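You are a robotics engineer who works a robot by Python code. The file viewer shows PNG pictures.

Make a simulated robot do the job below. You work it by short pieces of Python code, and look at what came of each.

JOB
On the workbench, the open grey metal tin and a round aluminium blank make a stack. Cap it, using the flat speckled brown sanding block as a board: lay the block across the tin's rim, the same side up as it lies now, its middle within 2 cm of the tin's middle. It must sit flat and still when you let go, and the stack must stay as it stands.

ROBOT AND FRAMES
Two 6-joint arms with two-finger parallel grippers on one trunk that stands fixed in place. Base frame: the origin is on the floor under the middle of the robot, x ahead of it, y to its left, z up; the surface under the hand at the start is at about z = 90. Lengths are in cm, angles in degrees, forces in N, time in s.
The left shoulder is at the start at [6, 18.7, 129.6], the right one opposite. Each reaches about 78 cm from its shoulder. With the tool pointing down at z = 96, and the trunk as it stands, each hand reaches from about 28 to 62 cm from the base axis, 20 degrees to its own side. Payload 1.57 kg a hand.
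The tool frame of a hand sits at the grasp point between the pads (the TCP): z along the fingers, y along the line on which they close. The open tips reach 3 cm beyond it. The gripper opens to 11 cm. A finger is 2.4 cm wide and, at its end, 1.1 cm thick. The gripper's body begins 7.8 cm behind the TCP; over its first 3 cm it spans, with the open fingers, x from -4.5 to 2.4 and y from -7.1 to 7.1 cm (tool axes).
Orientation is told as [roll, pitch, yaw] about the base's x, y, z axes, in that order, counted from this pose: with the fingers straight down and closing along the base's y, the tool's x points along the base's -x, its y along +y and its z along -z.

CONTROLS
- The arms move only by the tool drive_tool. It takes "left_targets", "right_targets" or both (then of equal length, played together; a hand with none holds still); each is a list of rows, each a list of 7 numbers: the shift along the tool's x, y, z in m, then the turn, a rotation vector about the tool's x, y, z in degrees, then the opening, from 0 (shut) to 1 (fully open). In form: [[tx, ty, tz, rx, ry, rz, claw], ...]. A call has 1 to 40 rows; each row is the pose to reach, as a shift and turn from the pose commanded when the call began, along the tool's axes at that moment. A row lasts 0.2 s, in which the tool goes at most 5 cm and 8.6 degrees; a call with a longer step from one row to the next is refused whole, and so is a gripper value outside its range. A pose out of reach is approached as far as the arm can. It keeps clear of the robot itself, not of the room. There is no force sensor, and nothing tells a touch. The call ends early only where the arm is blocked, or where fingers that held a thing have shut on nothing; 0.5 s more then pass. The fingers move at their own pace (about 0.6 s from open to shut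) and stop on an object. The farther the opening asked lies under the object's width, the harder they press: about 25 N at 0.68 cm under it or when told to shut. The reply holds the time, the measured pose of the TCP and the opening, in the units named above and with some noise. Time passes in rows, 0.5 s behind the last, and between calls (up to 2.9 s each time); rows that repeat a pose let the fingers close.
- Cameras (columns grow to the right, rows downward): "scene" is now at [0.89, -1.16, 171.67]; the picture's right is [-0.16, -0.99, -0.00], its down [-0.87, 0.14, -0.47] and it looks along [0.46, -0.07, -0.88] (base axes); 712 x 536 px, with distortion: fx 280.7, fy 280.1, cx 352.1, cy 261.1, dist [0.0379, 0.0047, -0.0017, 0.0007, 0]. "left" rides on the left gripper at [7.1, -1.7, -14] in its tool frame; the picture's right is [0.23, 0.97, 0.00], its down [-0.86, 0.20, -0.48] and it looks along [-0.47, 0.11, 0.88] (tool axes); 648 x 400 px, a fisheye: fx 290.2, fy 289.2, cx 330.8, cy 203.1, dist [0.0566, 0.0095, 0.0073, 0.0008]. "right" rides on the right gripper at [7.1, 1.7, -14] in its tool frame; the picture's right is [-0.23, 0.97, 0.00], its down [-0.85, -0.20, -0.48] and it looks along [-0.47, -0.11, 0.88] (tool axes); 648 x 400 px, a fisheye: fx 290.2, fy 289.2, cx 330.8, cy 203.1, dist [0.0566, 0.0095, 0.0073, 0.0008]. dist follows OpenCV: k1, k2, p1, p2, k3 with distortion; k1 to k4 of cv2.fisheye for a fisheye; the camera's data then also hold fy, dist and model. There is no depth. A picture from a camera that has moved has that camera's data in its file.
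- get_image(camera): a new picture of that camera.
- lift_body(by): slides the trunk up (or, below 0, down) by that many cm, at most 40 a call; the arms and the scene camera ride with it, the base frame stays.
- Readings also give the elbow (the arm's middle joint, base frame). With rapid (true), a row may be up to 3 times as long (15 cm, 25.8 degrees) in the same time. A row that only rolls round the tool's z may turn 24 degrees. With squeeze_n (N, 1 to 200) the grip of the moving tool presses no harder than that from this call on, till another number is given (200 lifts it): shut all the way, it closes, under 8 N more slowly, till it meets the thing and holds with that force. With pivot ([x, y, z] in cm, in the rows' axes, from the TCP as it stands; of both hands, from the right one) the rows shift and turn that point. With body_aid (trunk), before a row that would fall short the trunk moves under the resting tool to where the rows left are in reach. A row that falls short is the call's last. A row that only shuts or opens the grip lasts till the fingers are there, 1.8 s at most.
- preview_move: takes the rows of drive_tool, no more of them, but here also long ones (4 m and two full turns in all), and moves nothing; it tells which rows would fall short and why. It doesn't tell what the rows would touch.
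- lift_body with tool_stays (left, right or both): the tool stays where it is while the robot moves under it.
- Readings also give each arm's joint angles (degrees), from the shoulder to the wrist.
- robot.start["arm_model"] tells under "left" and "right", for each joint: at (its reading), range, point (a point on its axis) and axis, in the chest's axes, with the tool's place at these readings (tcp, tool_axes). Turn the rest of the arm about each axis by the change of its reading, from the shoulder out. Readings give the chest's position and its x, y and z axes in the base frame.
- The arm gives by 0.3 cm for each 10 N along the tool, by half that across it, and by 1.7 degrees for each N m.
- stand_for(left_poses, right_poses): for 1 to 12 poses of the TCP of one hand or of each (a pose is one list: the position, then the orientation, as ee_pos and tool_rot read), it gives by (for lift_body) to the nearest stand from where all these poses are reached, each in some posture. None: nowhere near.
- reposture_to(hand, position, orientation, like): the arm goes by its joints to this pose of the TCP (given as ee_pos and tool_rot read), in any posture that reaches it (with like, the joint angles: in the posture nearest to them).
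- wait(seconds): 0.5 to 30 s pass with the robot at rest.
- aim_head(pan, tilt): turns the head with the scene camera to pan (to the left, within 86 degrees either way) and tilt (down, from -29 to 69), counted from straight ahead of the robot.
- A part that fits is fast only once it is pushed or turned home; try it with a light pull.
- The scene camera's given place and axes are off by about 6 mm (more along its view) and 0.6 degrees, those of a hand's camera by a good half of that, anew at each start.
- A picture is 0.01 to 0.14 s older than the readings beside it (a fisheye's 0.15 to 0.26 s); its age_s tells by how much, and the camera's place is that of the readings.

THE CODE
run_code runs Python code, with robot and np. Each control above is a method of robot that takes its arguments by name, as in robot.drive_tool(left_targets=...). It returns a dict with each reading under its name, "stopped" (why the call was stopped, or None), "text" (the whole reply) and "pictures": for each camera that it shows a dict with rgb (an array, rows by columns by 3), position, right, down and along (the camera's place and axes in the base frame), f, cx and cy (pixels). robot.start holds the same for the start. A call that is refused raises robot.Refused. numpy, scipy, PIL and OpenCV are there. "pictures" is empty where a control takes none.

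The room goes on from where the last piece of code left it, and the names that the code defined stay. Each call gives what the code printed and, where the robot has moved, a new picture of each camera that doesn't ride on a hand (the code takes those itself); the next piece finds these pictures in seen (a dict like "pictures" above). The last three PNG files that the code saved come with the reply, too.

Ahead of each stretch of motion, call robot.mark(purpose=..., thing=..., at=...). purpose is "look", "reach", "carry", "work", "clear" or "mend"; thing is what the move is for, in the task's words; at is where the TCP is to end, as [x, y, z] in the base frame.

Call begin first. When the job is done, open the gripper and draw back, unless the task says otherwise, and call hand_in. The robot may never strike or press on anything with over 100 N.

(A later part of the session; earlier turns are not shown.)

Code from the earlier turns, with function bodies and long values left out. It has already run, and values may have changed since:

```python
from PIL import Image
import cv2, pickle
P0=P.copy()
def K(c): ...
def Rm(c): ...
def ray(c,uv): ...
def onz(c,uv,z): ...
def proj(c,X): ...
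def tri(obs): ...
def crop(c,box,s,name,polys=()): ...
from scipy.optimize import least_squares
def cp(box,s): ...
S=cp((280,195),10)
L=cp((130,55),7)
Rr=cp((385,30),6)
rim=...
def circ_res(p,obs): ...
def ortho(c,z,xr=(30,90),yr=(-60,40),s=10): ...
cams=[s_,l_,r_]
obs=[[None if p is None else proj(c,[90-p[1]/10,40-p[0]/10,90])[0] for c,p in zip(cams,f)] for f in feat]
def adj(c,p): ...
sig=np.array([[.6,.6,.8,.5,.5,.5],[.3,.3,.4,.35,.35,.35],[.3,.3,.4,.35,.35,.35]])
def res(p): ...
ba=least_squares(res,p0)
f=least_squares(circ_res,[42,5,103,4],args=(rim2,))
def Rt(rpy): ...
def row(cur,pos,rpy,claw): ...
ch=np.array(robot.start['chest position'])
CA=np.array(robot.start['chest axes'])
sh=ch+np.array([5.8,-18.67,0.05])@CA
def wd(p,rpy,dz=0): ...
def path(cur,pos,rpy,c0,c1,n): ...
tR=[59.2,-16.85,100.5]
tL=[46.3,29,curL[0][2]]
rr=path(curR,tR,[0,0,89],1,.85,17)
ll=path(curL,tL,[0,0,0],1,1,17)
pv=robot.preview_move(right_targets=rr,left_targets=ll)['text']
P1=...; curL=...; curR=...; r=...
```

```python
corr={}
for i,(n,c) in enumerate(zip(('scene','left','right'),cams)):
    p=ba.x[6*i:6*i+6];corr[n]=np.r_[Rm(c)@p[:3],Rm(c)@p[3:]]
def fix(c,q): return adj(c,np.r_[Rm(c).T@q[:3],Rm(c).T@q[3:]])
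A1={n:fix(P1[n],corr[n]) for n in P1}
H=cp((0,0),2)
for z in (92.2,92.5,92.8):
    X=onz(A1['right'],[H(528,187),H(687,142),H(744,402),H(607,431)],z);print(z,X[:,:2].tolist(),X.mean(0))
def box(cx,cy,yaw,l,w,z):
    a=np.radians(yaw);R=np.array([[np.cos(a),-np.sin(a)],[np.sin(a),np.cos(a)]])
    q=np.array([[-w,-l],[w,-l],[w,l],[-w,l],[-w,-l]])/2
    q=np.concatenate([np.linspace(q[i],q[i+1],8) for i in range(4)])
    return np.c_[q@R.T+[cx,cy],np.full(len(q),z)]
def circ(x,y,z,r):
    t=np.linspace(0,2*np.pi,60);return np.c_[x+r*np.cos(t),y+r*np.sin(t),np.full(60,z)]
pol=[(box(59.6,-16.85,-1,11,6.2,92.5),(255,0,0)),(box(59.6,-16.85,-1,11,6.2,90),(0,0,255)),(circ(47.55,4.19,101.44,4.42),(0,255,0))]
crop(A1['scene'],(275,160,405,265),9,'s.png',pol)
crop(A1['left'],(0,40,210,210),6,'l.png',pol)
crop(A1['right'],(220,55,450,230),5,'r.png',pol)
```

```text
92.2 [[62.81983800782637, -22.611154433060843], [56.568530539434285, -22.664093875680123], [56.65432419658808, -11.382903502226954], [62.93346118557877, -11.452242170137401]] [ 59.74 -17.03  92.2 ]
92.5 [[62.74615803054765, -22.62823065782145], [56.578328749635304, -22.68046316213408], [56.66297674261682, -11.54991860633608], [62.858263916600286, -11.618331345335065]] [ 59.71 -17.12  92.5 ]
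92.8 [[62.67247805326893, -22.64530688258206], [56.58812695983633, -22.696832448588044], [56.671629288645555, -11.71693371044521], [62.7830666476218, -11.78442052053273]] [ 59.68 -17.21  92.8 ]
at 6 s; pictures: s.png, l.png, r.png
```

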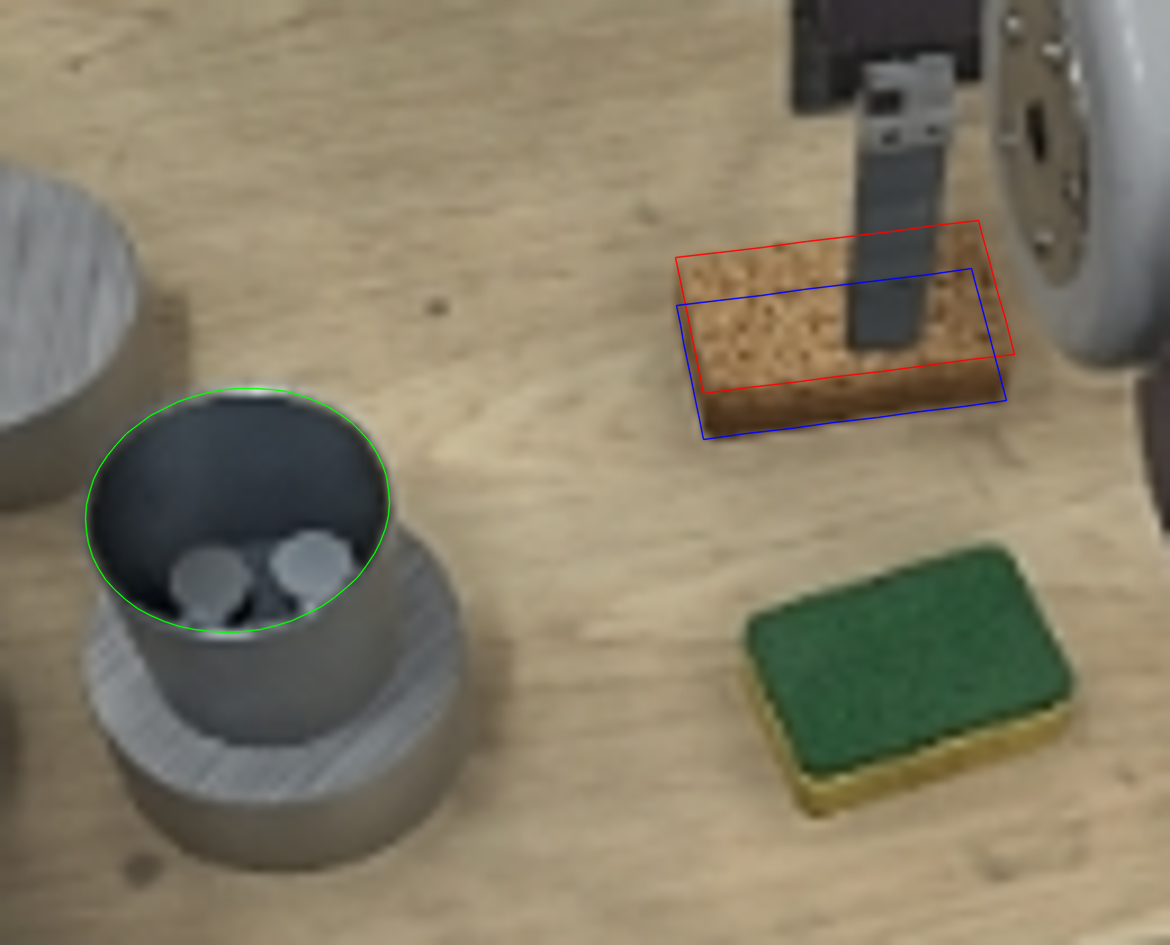

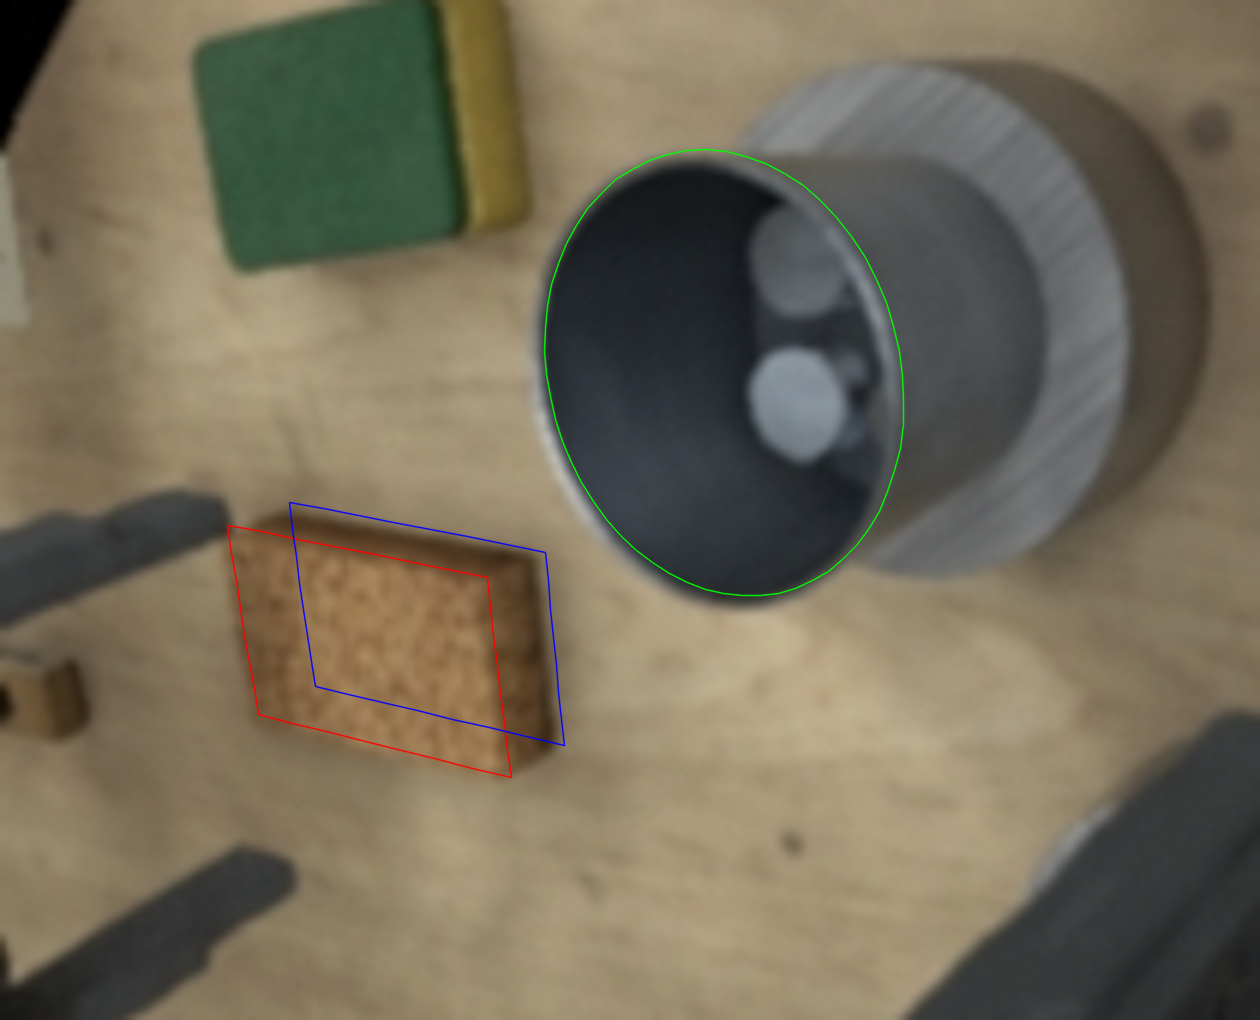

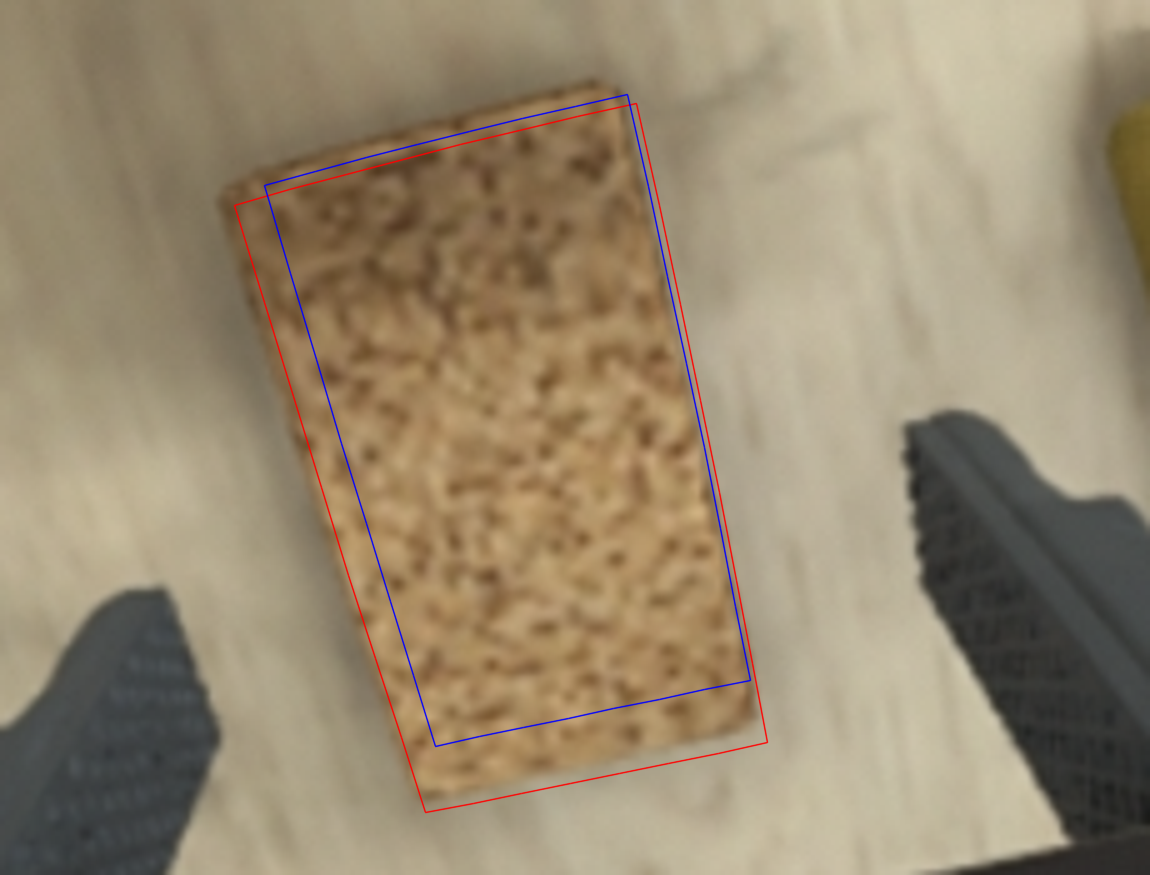

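```python
imgs=[('scene',P0['scene']),('left',P0['left']),('right',P0['right']),('scene',P1['scene']),('left',P1['left']),('right',P1['right'])]
def hp(im):
    g=cv2.cvtColor(im,cv2.COLOR_RGB2GRAY).astype(np.float32);g=np.log(g+5)
    return cv2.GaussianBlur(g,(0,0),2)-cv2.GaussianBlur(g,(0,0),7)
O=[ortho(fix(c,corr[n]),89.9) for n,c in imgs]
def wood(im):
    h=cv2.cvtColor(im,cv2.COLOR_RGB2HSV);return (h[...,0]>10)&(h[...,0]<28)&(h[...,1]>35)&(h[...,1]<115)&(h[...,2]>70)
M=[wood(o) for o in O];G=[hp(o) for o in O]
tracks=[];w=28;sr=8
for v in range(40,520,36):
  for u in range(40,960,36):
    X=[90-v/10,40-u/10,89.9]
    if abs(X[0]-60)<8 and abs(X[1]+17)<10: continue
    if min(np.hypot(X[0]-a,X[1]-b) for a,b in((47.5,4.2),(49,20),(64,13)))<12: continue
    ok=[i for i in range(6) if M[i][v-w-sr:v+w+sr,u-w-sr:u+w+sr].mean()>.995]
    if len(ok)<2: continue
    ref=[i for i in (2,1,5,4,3,0) if i in ok][0];t={ref:proj(fix(imgs[ref][1],corr[imgs[ref][0]]),X)[0]}
    for i in ok:
        if i==ref: continue
        m=cv2.matchTemplate(G[i][v-w-sr:v+w+sr+1,u-w-sr:u+w+sr+1],G[ref][v-w:v+w+1,u-w:u+w+1],cv2.TM_CCOEFF_NORMED)
        a,b=np.unravel_index(m.argmax(),m.shape)
        if m[a,b]<.8 or min(a,b)==0 or max(a,b)==2*sr: continue
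        da=.5*(m[a-1,b]-m[a+1,b])/(m[a-1,b]-2*m[a,b]+m[a+1,b]);db=.5*(m[a,b-1]-m[a,b+1])/(m[a,b-1]-2*m[a,b]+m[a,b+1])
        t[i]=proj(fix(imgs[i][1],corr[imgs[i][0]]),[X[0]-(a+da-sr)/10,X[1]-(b+db-sr)/10,89.9])[0]
    if len(t)>1: tracks.append(t)
for o in obs: tracks.append({i:u for i,u in enumerate(o) if u is not None})
print(len(tracks),[sum(i in t for t in tracks) for i in range(6)])
L1=cp((0,40),6);S1=cp((275,160),9)
rimo={0:rim[0][1],1:rim[1][1],2:rim[2][1],
3:[S1(*p) for p in [(88,520),(125,440),(245,390),(345,420),(390,500),(355,585),(235,635),(130,600)]],
4:[L1(*p) for p in [(536,360),(555,255),(610,185),(700,157),(790,190),(860,275),(895,400),(880,510),(825,577),(735,603),(640,570),(565,475)]]}
names=['scene','left','right']
idx=[[k for k,t in enumerate(tracks) if i in t] for i in range(6)]
def cs_of(p): return [adj(fix(c,p[6*names.index(n):6*names.index(n)+6]),p[18+6*i:24+6*i]) for i,(n,c) in enumerate(imgs)]
def res2(p):
    cs=cs_of(p);z=p[54]
    out=[p[:18]/sig.ravel(),p[18:54]/np.tile([.07,.07,.07,.08,.08,.08],6)]
    T=np.full((len(tracks),6,2),np.nan)
    for i in range(6): T[idx[i],i]=onz(cs[i],[tracks[k][i] for k in idx[i]],z)[:,:2]
    D=(T-np.nanmean(T,1,keepdims=True)).ravel();out.append(D[~np.isnan(D)]/.1)
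    out.append(np.array(circ_res(p[55:],[(cs[i],u) for i,u in rimo.items()]))/.1)
    return np.concatenate(out)
b2=least_squares(res2,np.r_[corr['scene'],corr['left'],corr['right'],np.zeros(36),89.9,f.x],loss='soft_l1')
sd=np.sqrt(np.diag(np.linalg.inv(b2.jac.T@b2.jac)))
print(b2.x[:18].reshape(3,6));print(b2.x[54:],sd[54:])
cs=cs_of(b2.x);corr2={n:b2.x[6*i:6*i+6] for i,n in enumerate(names)}
R1=cp((220,55),5)
for n,o in dict(FL=[(0,S(704,137)),(1,L(418,768)),(5,R1(420,806)),(4,L1(503,780))],FR=[(0,S(1008,90)),(1,L(75,697)),(2,Rr(95,912)),(5,R1(217,185))],
 NR=[(0,S(1040,230)),(1,L(72,497)),(2,Rr(72,715)),(5,R1(620,75))],NL=[(0,S(732,280)),(1,L(425,555)),(2,Rr(425,655)),(5,R1(760,728))]).items():
    print(n,*tri([(cs[i],u) for i,u in o]))
```

```text
138 [129, 65, 56, 62, 50, 23]
[[-0.03 -0.29  0.31 -0.14  0.59  0.86]
 [-0.21 -0.1   0.1  -0.18 -0.05  0.  ]
 [ 0.22  0.5   0.04  0.1   0.37 -0.06]]
[ 90.17  47.76   4.03 101.68   4.4 ] [0.35 0.12 0.14 0.32 0.02]
FL [ 62.7  -11.51  92.9 ] [array([-0.3, -0. ]), array([-0.4, -0. ]), array([-0.2, -0.3]), array([ 0.1, -0.2])]
FR [ 62.62 -22.41  92.99] [array([-0.2,  0.3]), array([-0.6,  0.4]), array([-0.5,  0. ]), array([0.1, 1.2])]
NR [ 56.59 -22.28  92.91] [array([0.1, 0.2]), array([-0.5, -0.7]), array([-0.4,  0.7]), array([-0.6,  3. ])]
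NL [ 56.68 -11.5   92.73] [array([-0. , -0.1]), array([-0.1, -0.2]), array([ 0.4, -0.4]), array([-0.8, -0.6])]
at 6 s; pictures: none, as the robot has not moved
```

```python
tR=[59.68,-16.95,93.7]
robot.mark(purpose="reach",thing="sanding block",at=tR)
rr=path(curR,tR,[0,0,89.6],.85,.8,6)
pv=robot.preview_move(right_targets=rr)['text'];print(pv)
if 'every row' in pv:
    rr.append(rr[-1][:6]+[0.0])
    r=robot.drive_tool(right_targets=rr,squeeze_n=20);print(r['text'],r['stopped'])
    curR=(np.array(tR),[0,0,89.6]);rg=r
    P2={c:robot.get_image(camera=c)['pictures'][c] for c in names}
    A2={n:fix(P2[n],corr2[n]) for n in names}
    pol=[(box(59.67,-16.95,-.5,11,6.2,92.8),(255,0,0)),(box(59.67,-16.95,-.5,11,6.2,90.2),(0,0,255)),(circ(*b2.x[55:]),(0,255,0))]
    crop(A2['left'],(0,40,210,210),6,'l.png',pol)
    crop(A2['right'],(0,0,648,400),2,'r.png',pol[:2])
```

```text
every row is in reach
time_s: 9.3
left_ee_pos: [46.18, 28.95, 117.22]
left_tool_rot: [0.0, 0.1, 0.0]
left_finger_gap: 11.0
left_joint angles: [14.4, 26.9, 0.0, 74.8, 0.0, 78.2, -14.4]
left_elbow: [21.51, 22.53, 143.66]
right_ee_pos: [59.48, -17.03, 93.79]
right_tool_rot: [-0.1, 0.1, 89.5]
right_finger_gap: 6.09
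right_joint angles: [-1.8, 75.2, 0.0, 34.7, -0.2, 69.9, -87.6]
right_elbow: [34.63, -18.03, 123.84]
right joints allow a turn about the tool's z of: [260.0, -80.0]
trunk travel left (down, up): [-72.4, 26.6]
chest position: [0.17, 0.04, 119.59]
chest axes: [[1.0, 0.0, -0.0021], [0.0, 1.0, -0.0004], [0.0021, 0.0004, 1.0]]
head pan, tilt: [-9.1, 62.0] None
at 9 s; pictures: scene, l.png, r.png
```

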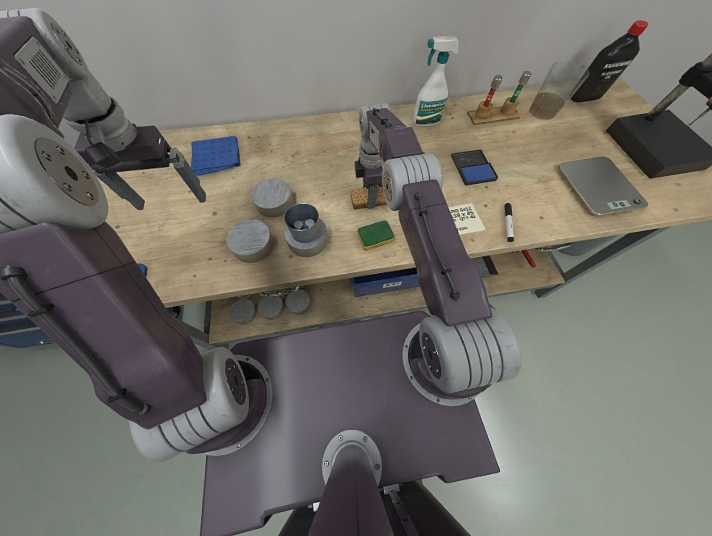

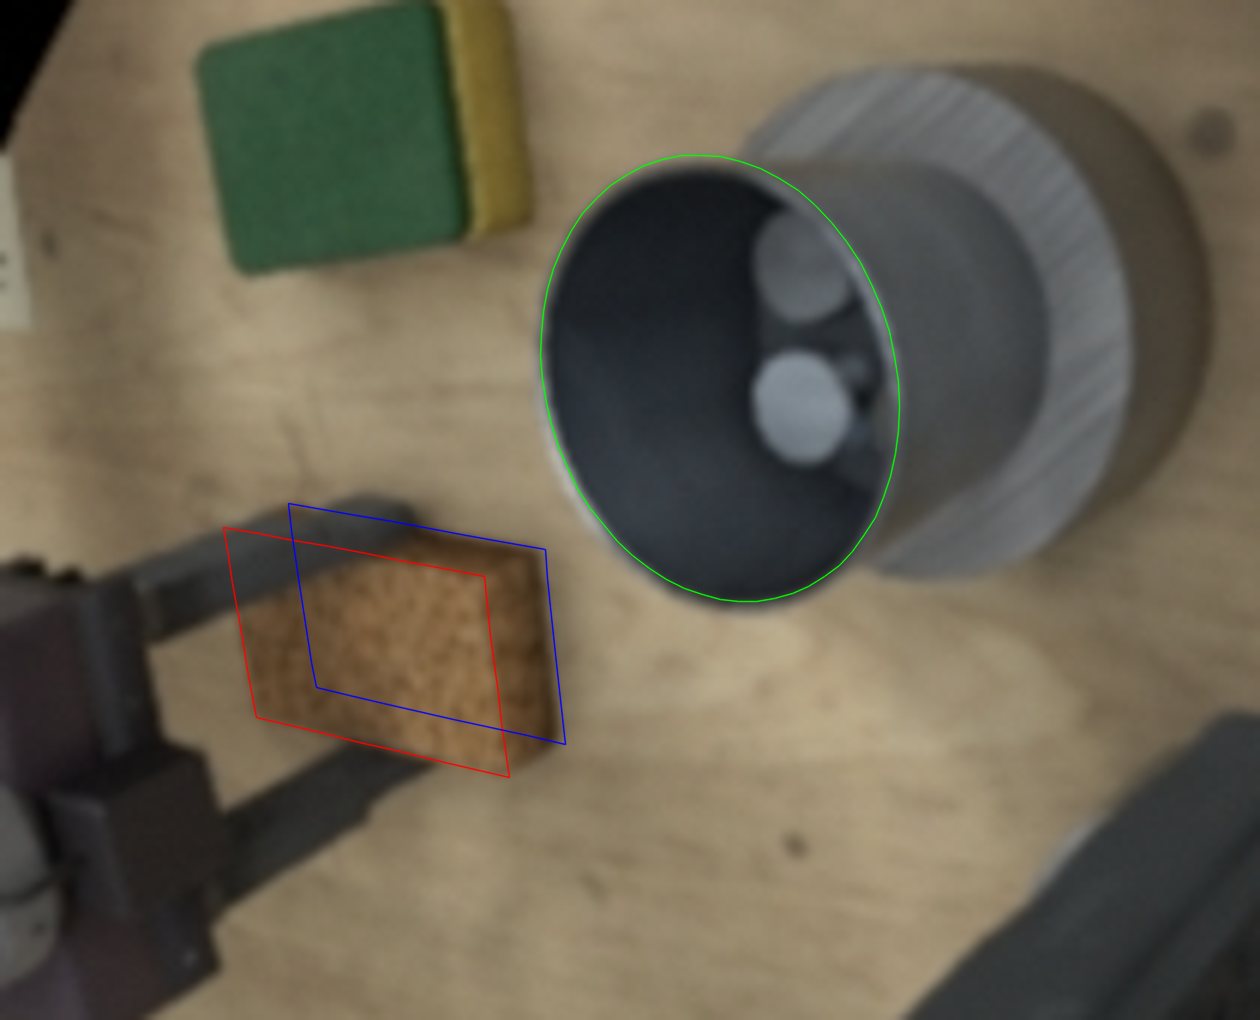

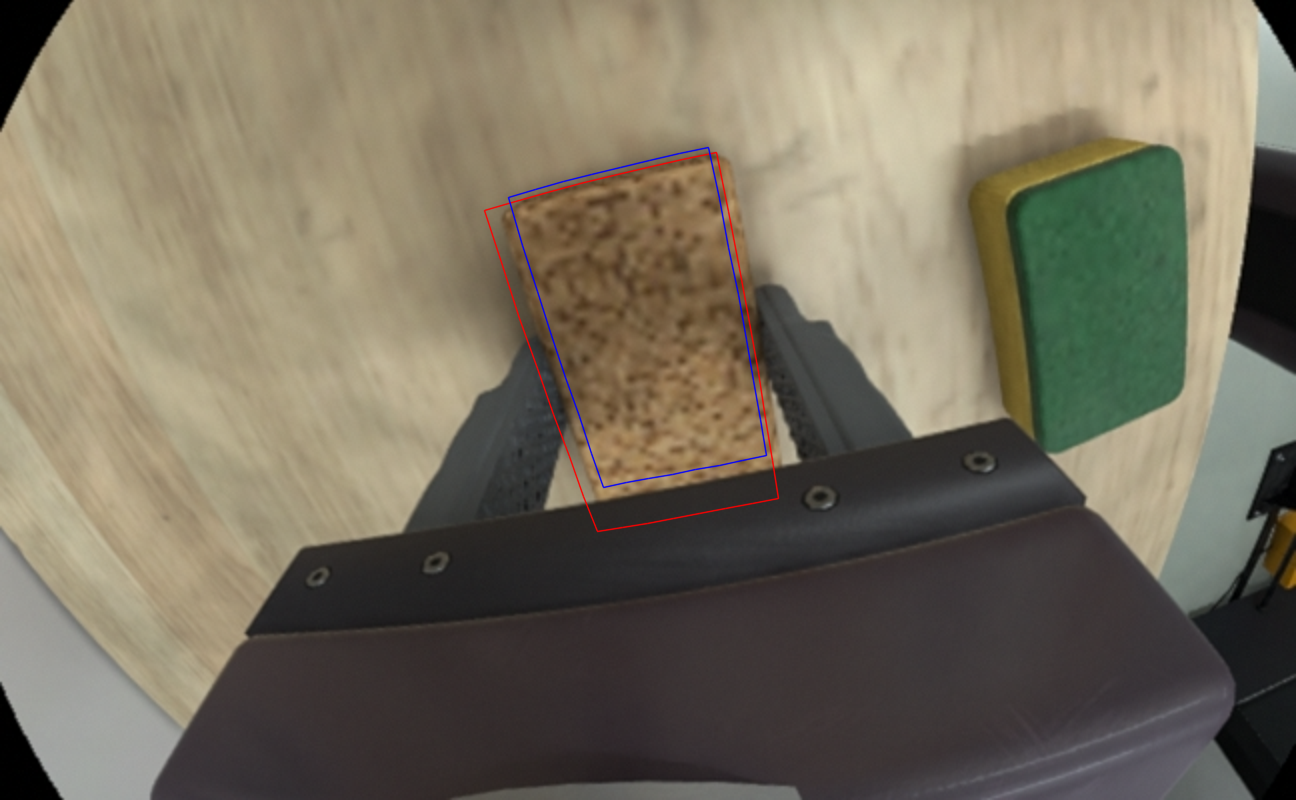

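```python
P2={c:robot.get_image(camera=c)['pictures'][c] for c in names}
tR=np.array([47.72,4.05,107.6])
B=np.array([curR[0],[59.3,-16.95,103],[56,-15,112],[47.72,4.05,112],tR])
from math import comb
n=14;pts=[]
for i in range(1,n+1):
    t=i/n;s=t*t*(3-2*t)
    pts.append(sum(comb(4,k)*s**k*(1-s)**(4-k)*B[k] for k in range(5)))
print(np.c_[np.array(pts),[wd(p,[0,0,89.6],-10) for p in pts]])
rr=[row(curR,p,[0,0,89.6],0) for p in pts]
pv=robot.preview_move(right_targets=rr)['text'];print(pv)
if 'every row' in pv:
    robot.mark(purpose="carry",thing="sanding block",at=[47.72,4.05,105.2])
    r=robot.drive_tool(right_targets=rr);print(r['text'],r['stopped'])
    curR=(tR,[0,0,89.6])
    P3={c:robot.get_image(camera=c)['pictures'][c] for c in names}
    A3={n:fix(P3[n],corr2[n]) for n in names}
    e=np.array(r['right_ee_pos'])
    pol=[(box(e[0],e[1],-.5,11,6.2,e[2]-.95),(255,0,0)),(box(e[0],e[1],-.5,11,6.2,e[2]-3.55),(0,0,255)),(circ(*b2.x[55:]),(0,255,0))]
    crop(A3['left'],(0,20,210,190),6,'l.png',pol)
    crop(A3['right'],(0,0,648,400),2,'r.png',pol)
```

```text
[[ 59.65 -16.95  94.24  53.66]
 [ 59.54 -16.9   95.75  53.54]
 [ 59.25 -16.7   98.01  53.32]
 [ 58.65 -16.1  100.75  52.97]
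 [ 57.65 -14.82 103.63  52.44]
 [ 56.23 -12.67 106.26  51.75]
 [ 54.47  -9.66 108.33  50.99]
 [ 52.55  -6.07 109.63  50.33]
 [ 50.74  -2.45 110.13  49.88]
 [ 49.28   0.61 109.93  49.63]
 [ 48.33   2.68 109.28  49.48]
 [ 47.86   3.72 108.49  49.33]
 [ 47.73   4.03 107.85  49.19]
 [ 47.72   4.05 107.6   49.13]]
every row is in reach
time_s: 12.9
left_ee_pos: [46.17, 29.01, 117.21]
left_tool_rot: [-0.1, 0.1, 0.0]
left_finger_gap: 11.0
left_joint angles: [14.3, 27.1, 0.0, 74.6, 0.0, 78.3, -14.4]
left_elbow: [21.34, 22.77, 143.34]
right_ee_pos: [47.69, 4.03, 107.69]
right_tool_rot: [-0.1, 0.1, 89.5]
right_finger_gap: 6.09
right_joint angles: [-28.8, 44.8, 0.0, 65.2, -0.2, 70.0, -60.6]
right_elbow: [25.75, -7.63, 137.09]
right joints allow a turn about the tool's z of: [230.0, -110.0]
trunk travel left (down, up): [-72.4, 26.6]
chest position: [0.19, 0.18, 119.53]
chest axes: [[1.0, 0.0, -0.0017], [0.0, 1.0, -0.0009], [0.0017, 0.0009, 1.0]]
head pan, tilt: [-9.1, 62.0] None
at 13 s; pictures: scene, l.png, r.png
```

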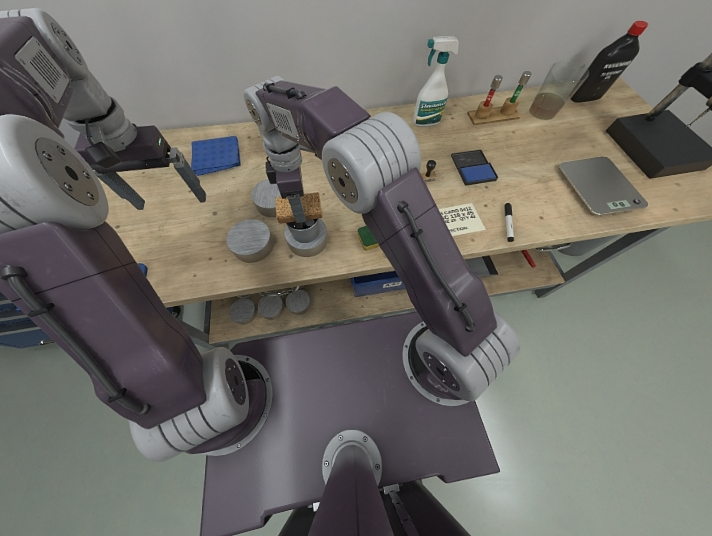

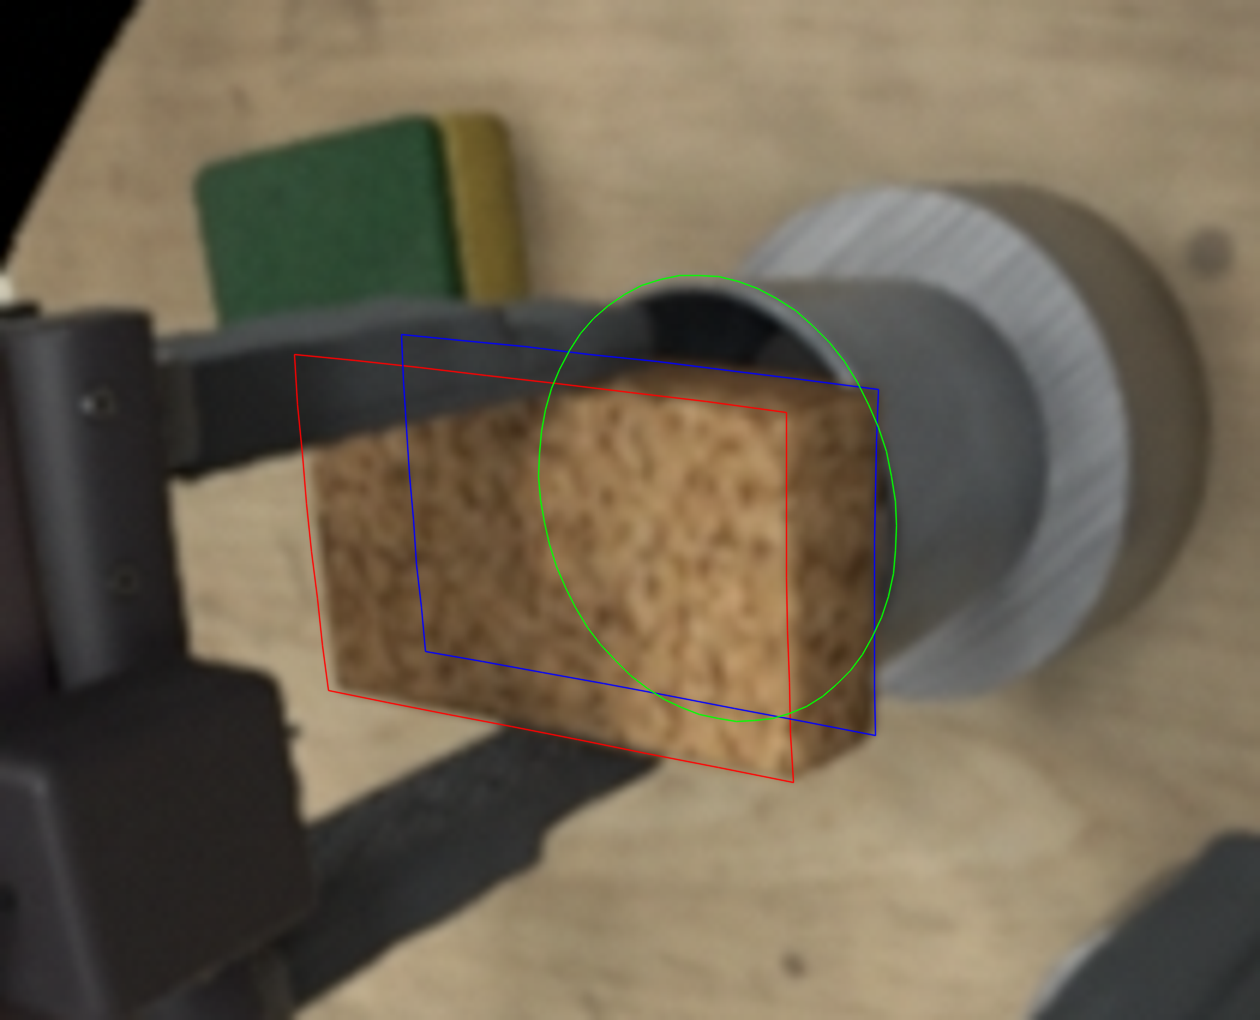

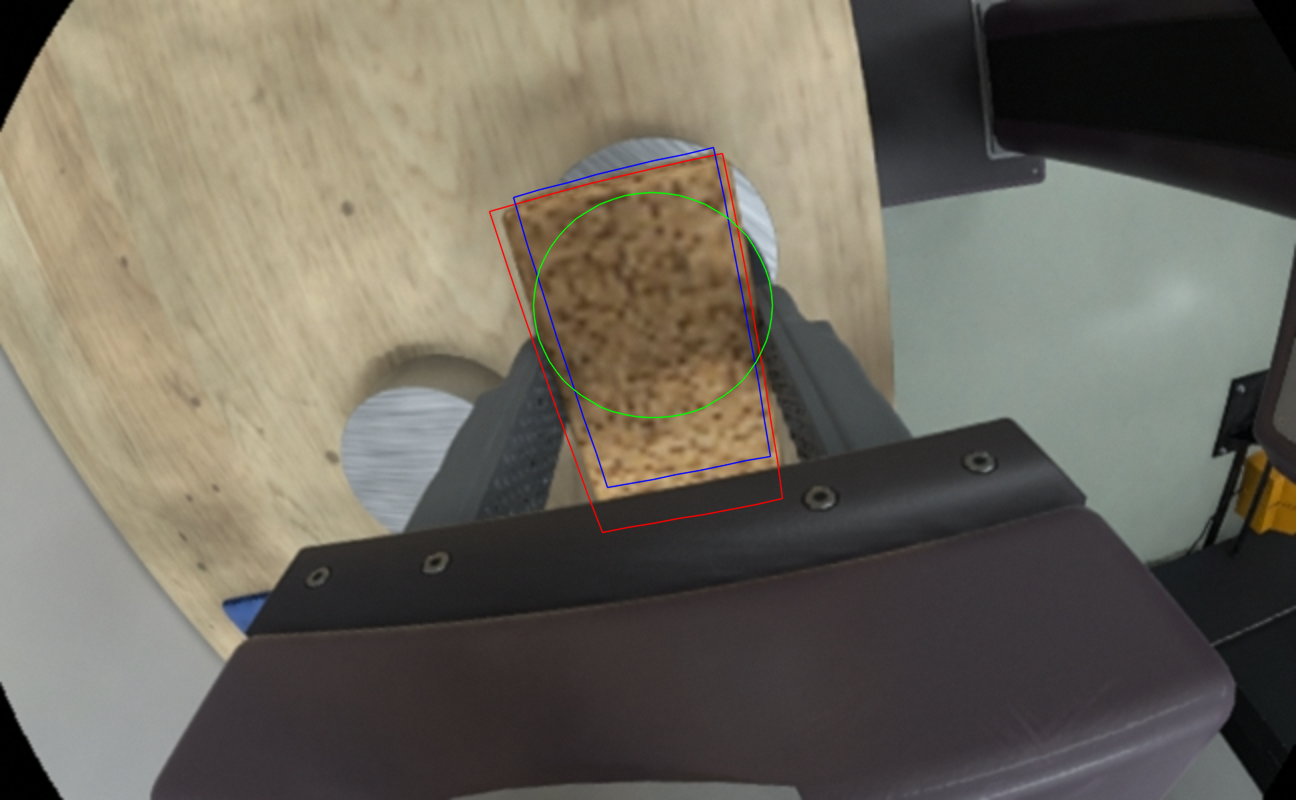

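```python
tR=np.array([47.82,4.03,105.1])
robot.mark(purpose="carry",thing="sanding block",at=tR.tolist())
r=robot.drive_tool(right_targets=path(curR,tR,[0,0,89.6],0,0,6));print(r['text'],r['stopped'])
curR=(tR,[0,0,89.6])
P4={c:robot.get_image(camera=c)['pictures'][c] for c in names}
A4={n:fix(P4[n],corr2[n]) for n in names}
e=np.array(r['right_ee_pos'])
pol=[(box(e[0],e[1],-.5,11,6.2,e[2]-.95),(255,0,0)),(box(e[0],e[1],-.5,11,6.2,e[2]-3.55),(0,0,255)),(circ(*b2.x[55:]),(0,255,0))]
crop(A4['left'],(30,40,210,170),7,'l.png')
crop(A4['right'],(0,0,648,400),2,'r.png',pol)
crop(A4['scene'],(265,180,345,265),12,'s.png')
```

```text
time_s: 14.4
left_ee_pos: [46.1, 28.99, 117.25]
left_tool_rot: [0.0, 0.0, 0.0]
left_finger_gap: 11.0
left_joint angles: [14.3, 27.1, 0.0, 74.7, 0.0, 78.3, -14.4]
left_elbow: [21.34, 22.77, 143.34]
right_ee_pos: [47.74, 4.06, 105.48]
right_tool_rot: [-0.2, 0.1, 89.5]
right_finger_gap: 6.09
right_joint angles: [-28.7, 46.4, 0.0, 67.4, -0.3, 66.0, -60.7]
right_elbow: [26.22, -7.97, 136.91]
right joints allow a turn about the tool's z of: [230.0, -110.0]
trunk travel left (down, up): [-72.4, 26.6]
chest position: [0.15, 0.1, 119.55]
chest axes: [[1.0, 0.0, -0.001], [0.0, 1.0, -0.0007], [0.001, 0.0007, 1.0]]
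head pan, tilt: [-9.1, 62.0] None
at 14 s; pictures: scene, l.png, r.png, s.png
```

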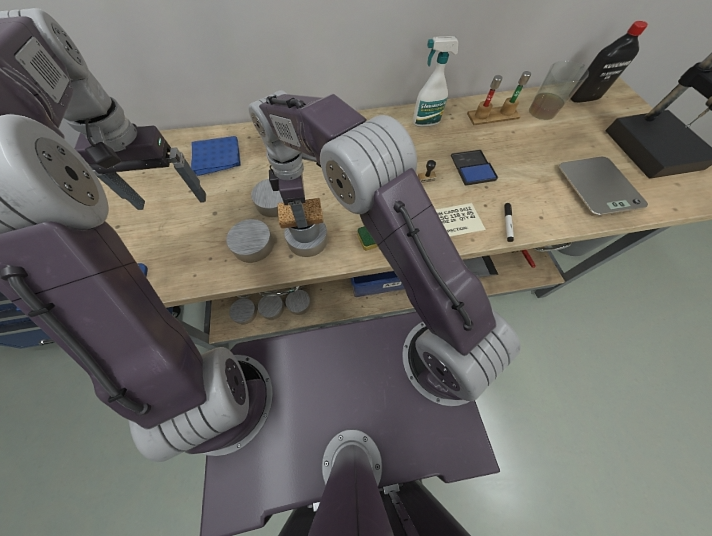

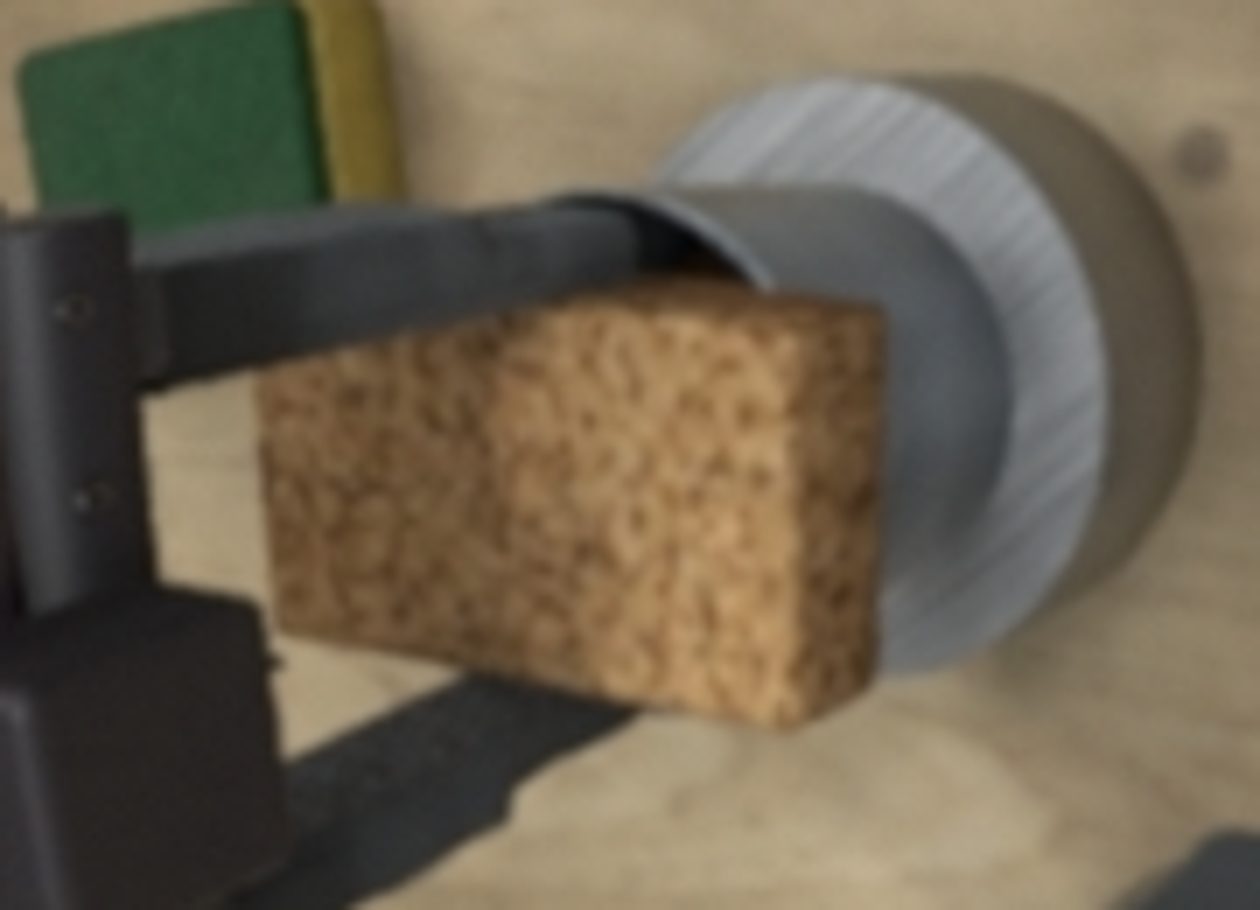

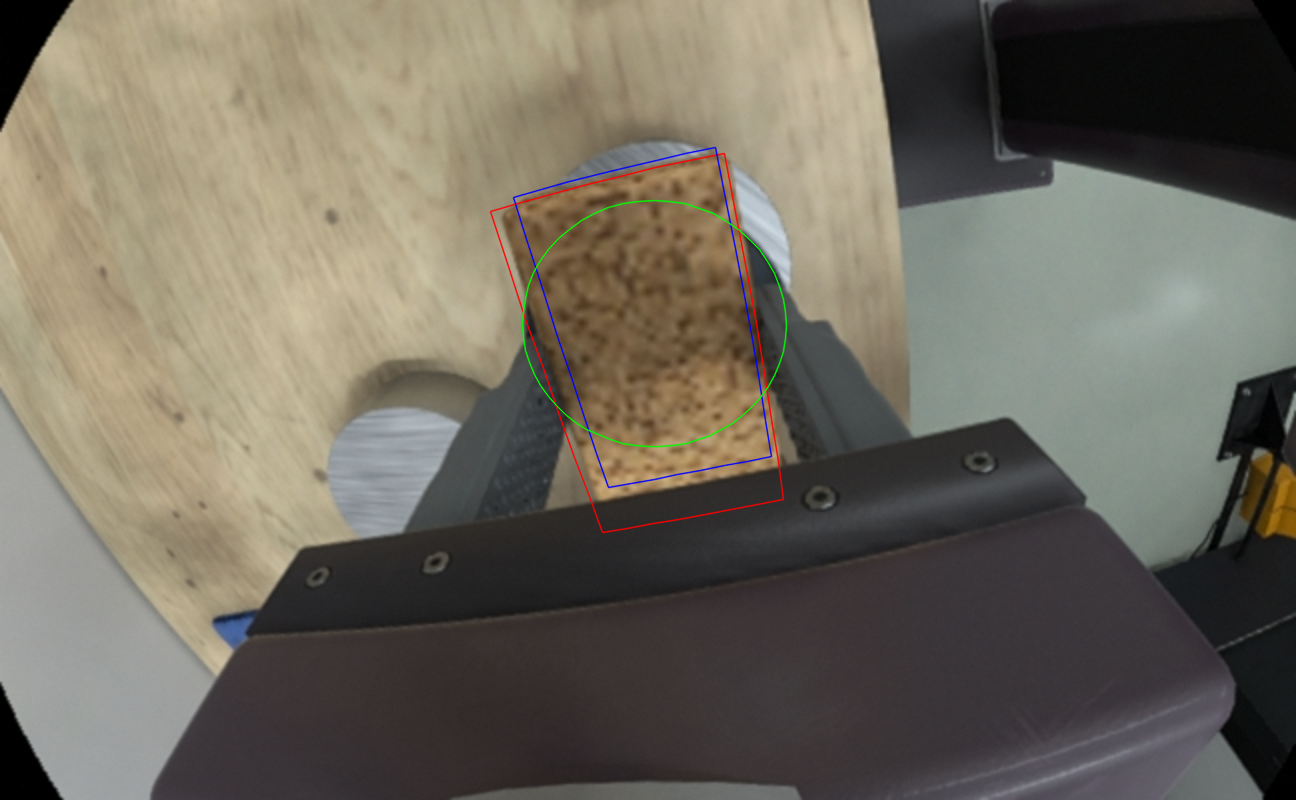

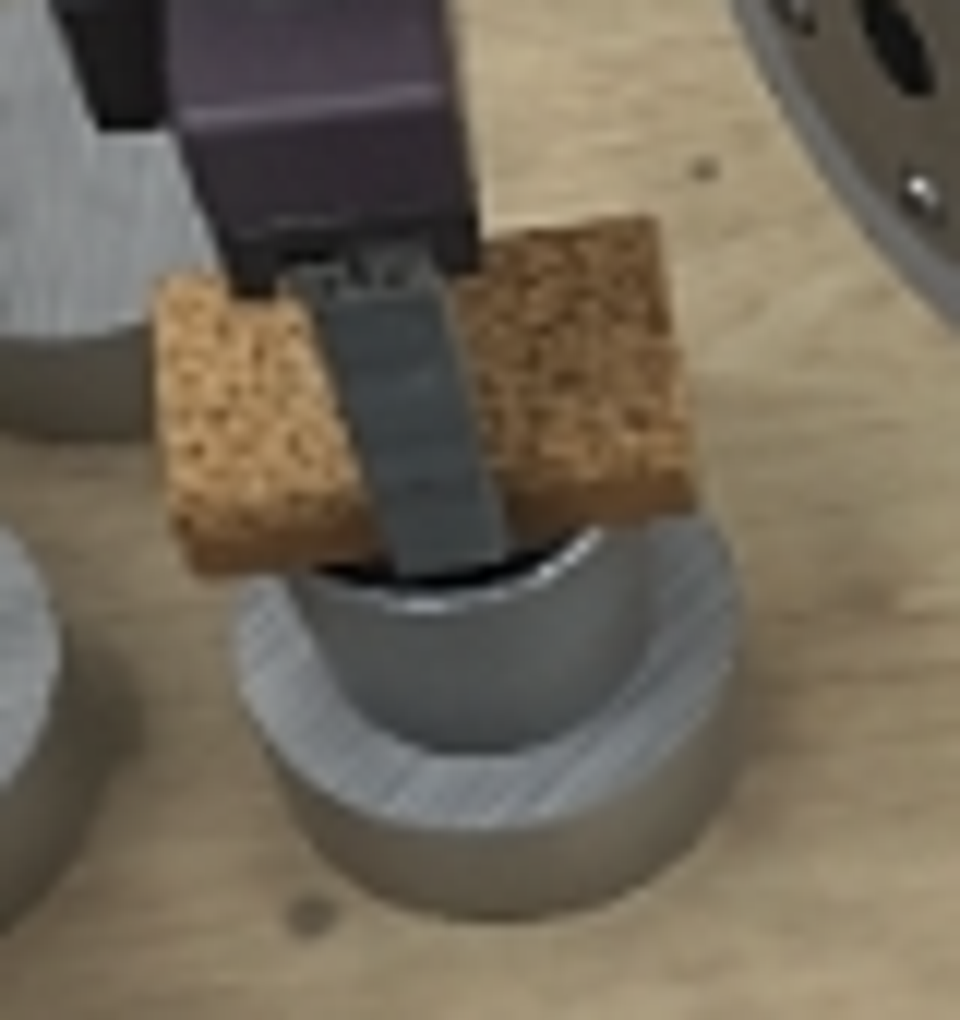

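```python
tR=np.array([47.0,-8,118.0])
robot.mark(purpose="clear",thing="sanding block",at=tR.tolist())
p0_=curR[0]+[0,0,.25]
rr=[row(curR,p0_,[0,0,89.6],.6),row(curR,p0_,[0,0,89.6],.82)]
B=np.array([p0_,p0_+[0,0,9],[47.8,3,117],tR]);n=9
for i in range(1,n+1):
    t=i/n;s=t*t*(3-2*t)
    rr.append(row(curR,sum(comb(3,k)*s**k*(1-s)**(3-k)*B[k] for k in range(4)),[0,0,89.6],min(1,.82+.06*i)))
pv=robot.preview_move(right_targets=rr)['text'];print(pv)
if 'every row' in pv:
    r=robot.drive_tool(right_targets=rr);print(r['text'],r['stopped'])
    curR=(tR,[0,0,89.6])
    P5={c:robot.get_image(camera=c)['pictures'][c] for c in names}
    A5={n:fix(P5[n],corr2[n]) for n in names}
    pol=[(box(47.76,4.03,-.5,11,6.2,104.3),(255,0,0)),(box(47.76,4.03,-.5,11,6.2,101.8),(0,0,255)),(circ(*b2.x[55:]),(0,255,0))]
    crop(A5['left'],(30,40,210,170),7,'l.png',pol)
    crop(A5['right'],(0,0,648,400),2,'r.png',pol)
    crop(A5['scene'],(265,180,345,265),12,'s.png',pol)
```

```text
every row is in reach
time_s: 18.0
left_ee_pos: [46.17, 28.97, 117.22]
left_tool_rot: [0.0, 0.1, 0.0]
left_finger_gap: 11.0
left_joint angles: [14.3, 27.1, 0.0, 74.6, 0.0, 78.3, -14.3]
left_elbow: [21.34, 22.77, 143.34]
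right_ee_pos: [47.04, -8.1, 118.09]
right_tool_rot: [0.1, 0.1, 89.4]
right_finger_gap: 11.0
right_joint angles: [-14.6, 29.2, 0.0, 69.5, 0.0, 81.2, -74.9]
right_elbow: [22.35, -14.7, 143.07]
right joints allow a turn about the tool's z of: [240.0, -90.0]
trunk travel left (down, up): [-72.4, 26.6]
chest position: [0.19, 0.01, 119.57]
chest axes: [[1.0, 0.0, -0.0016], [0.0, 1.0, -0.0006], [0.0016, 0.0006, 1.0]]
head pan, tilt: [-9.1, 62.0] None
at 18 s; pictures: scene, l.png, r.png, s.png
```

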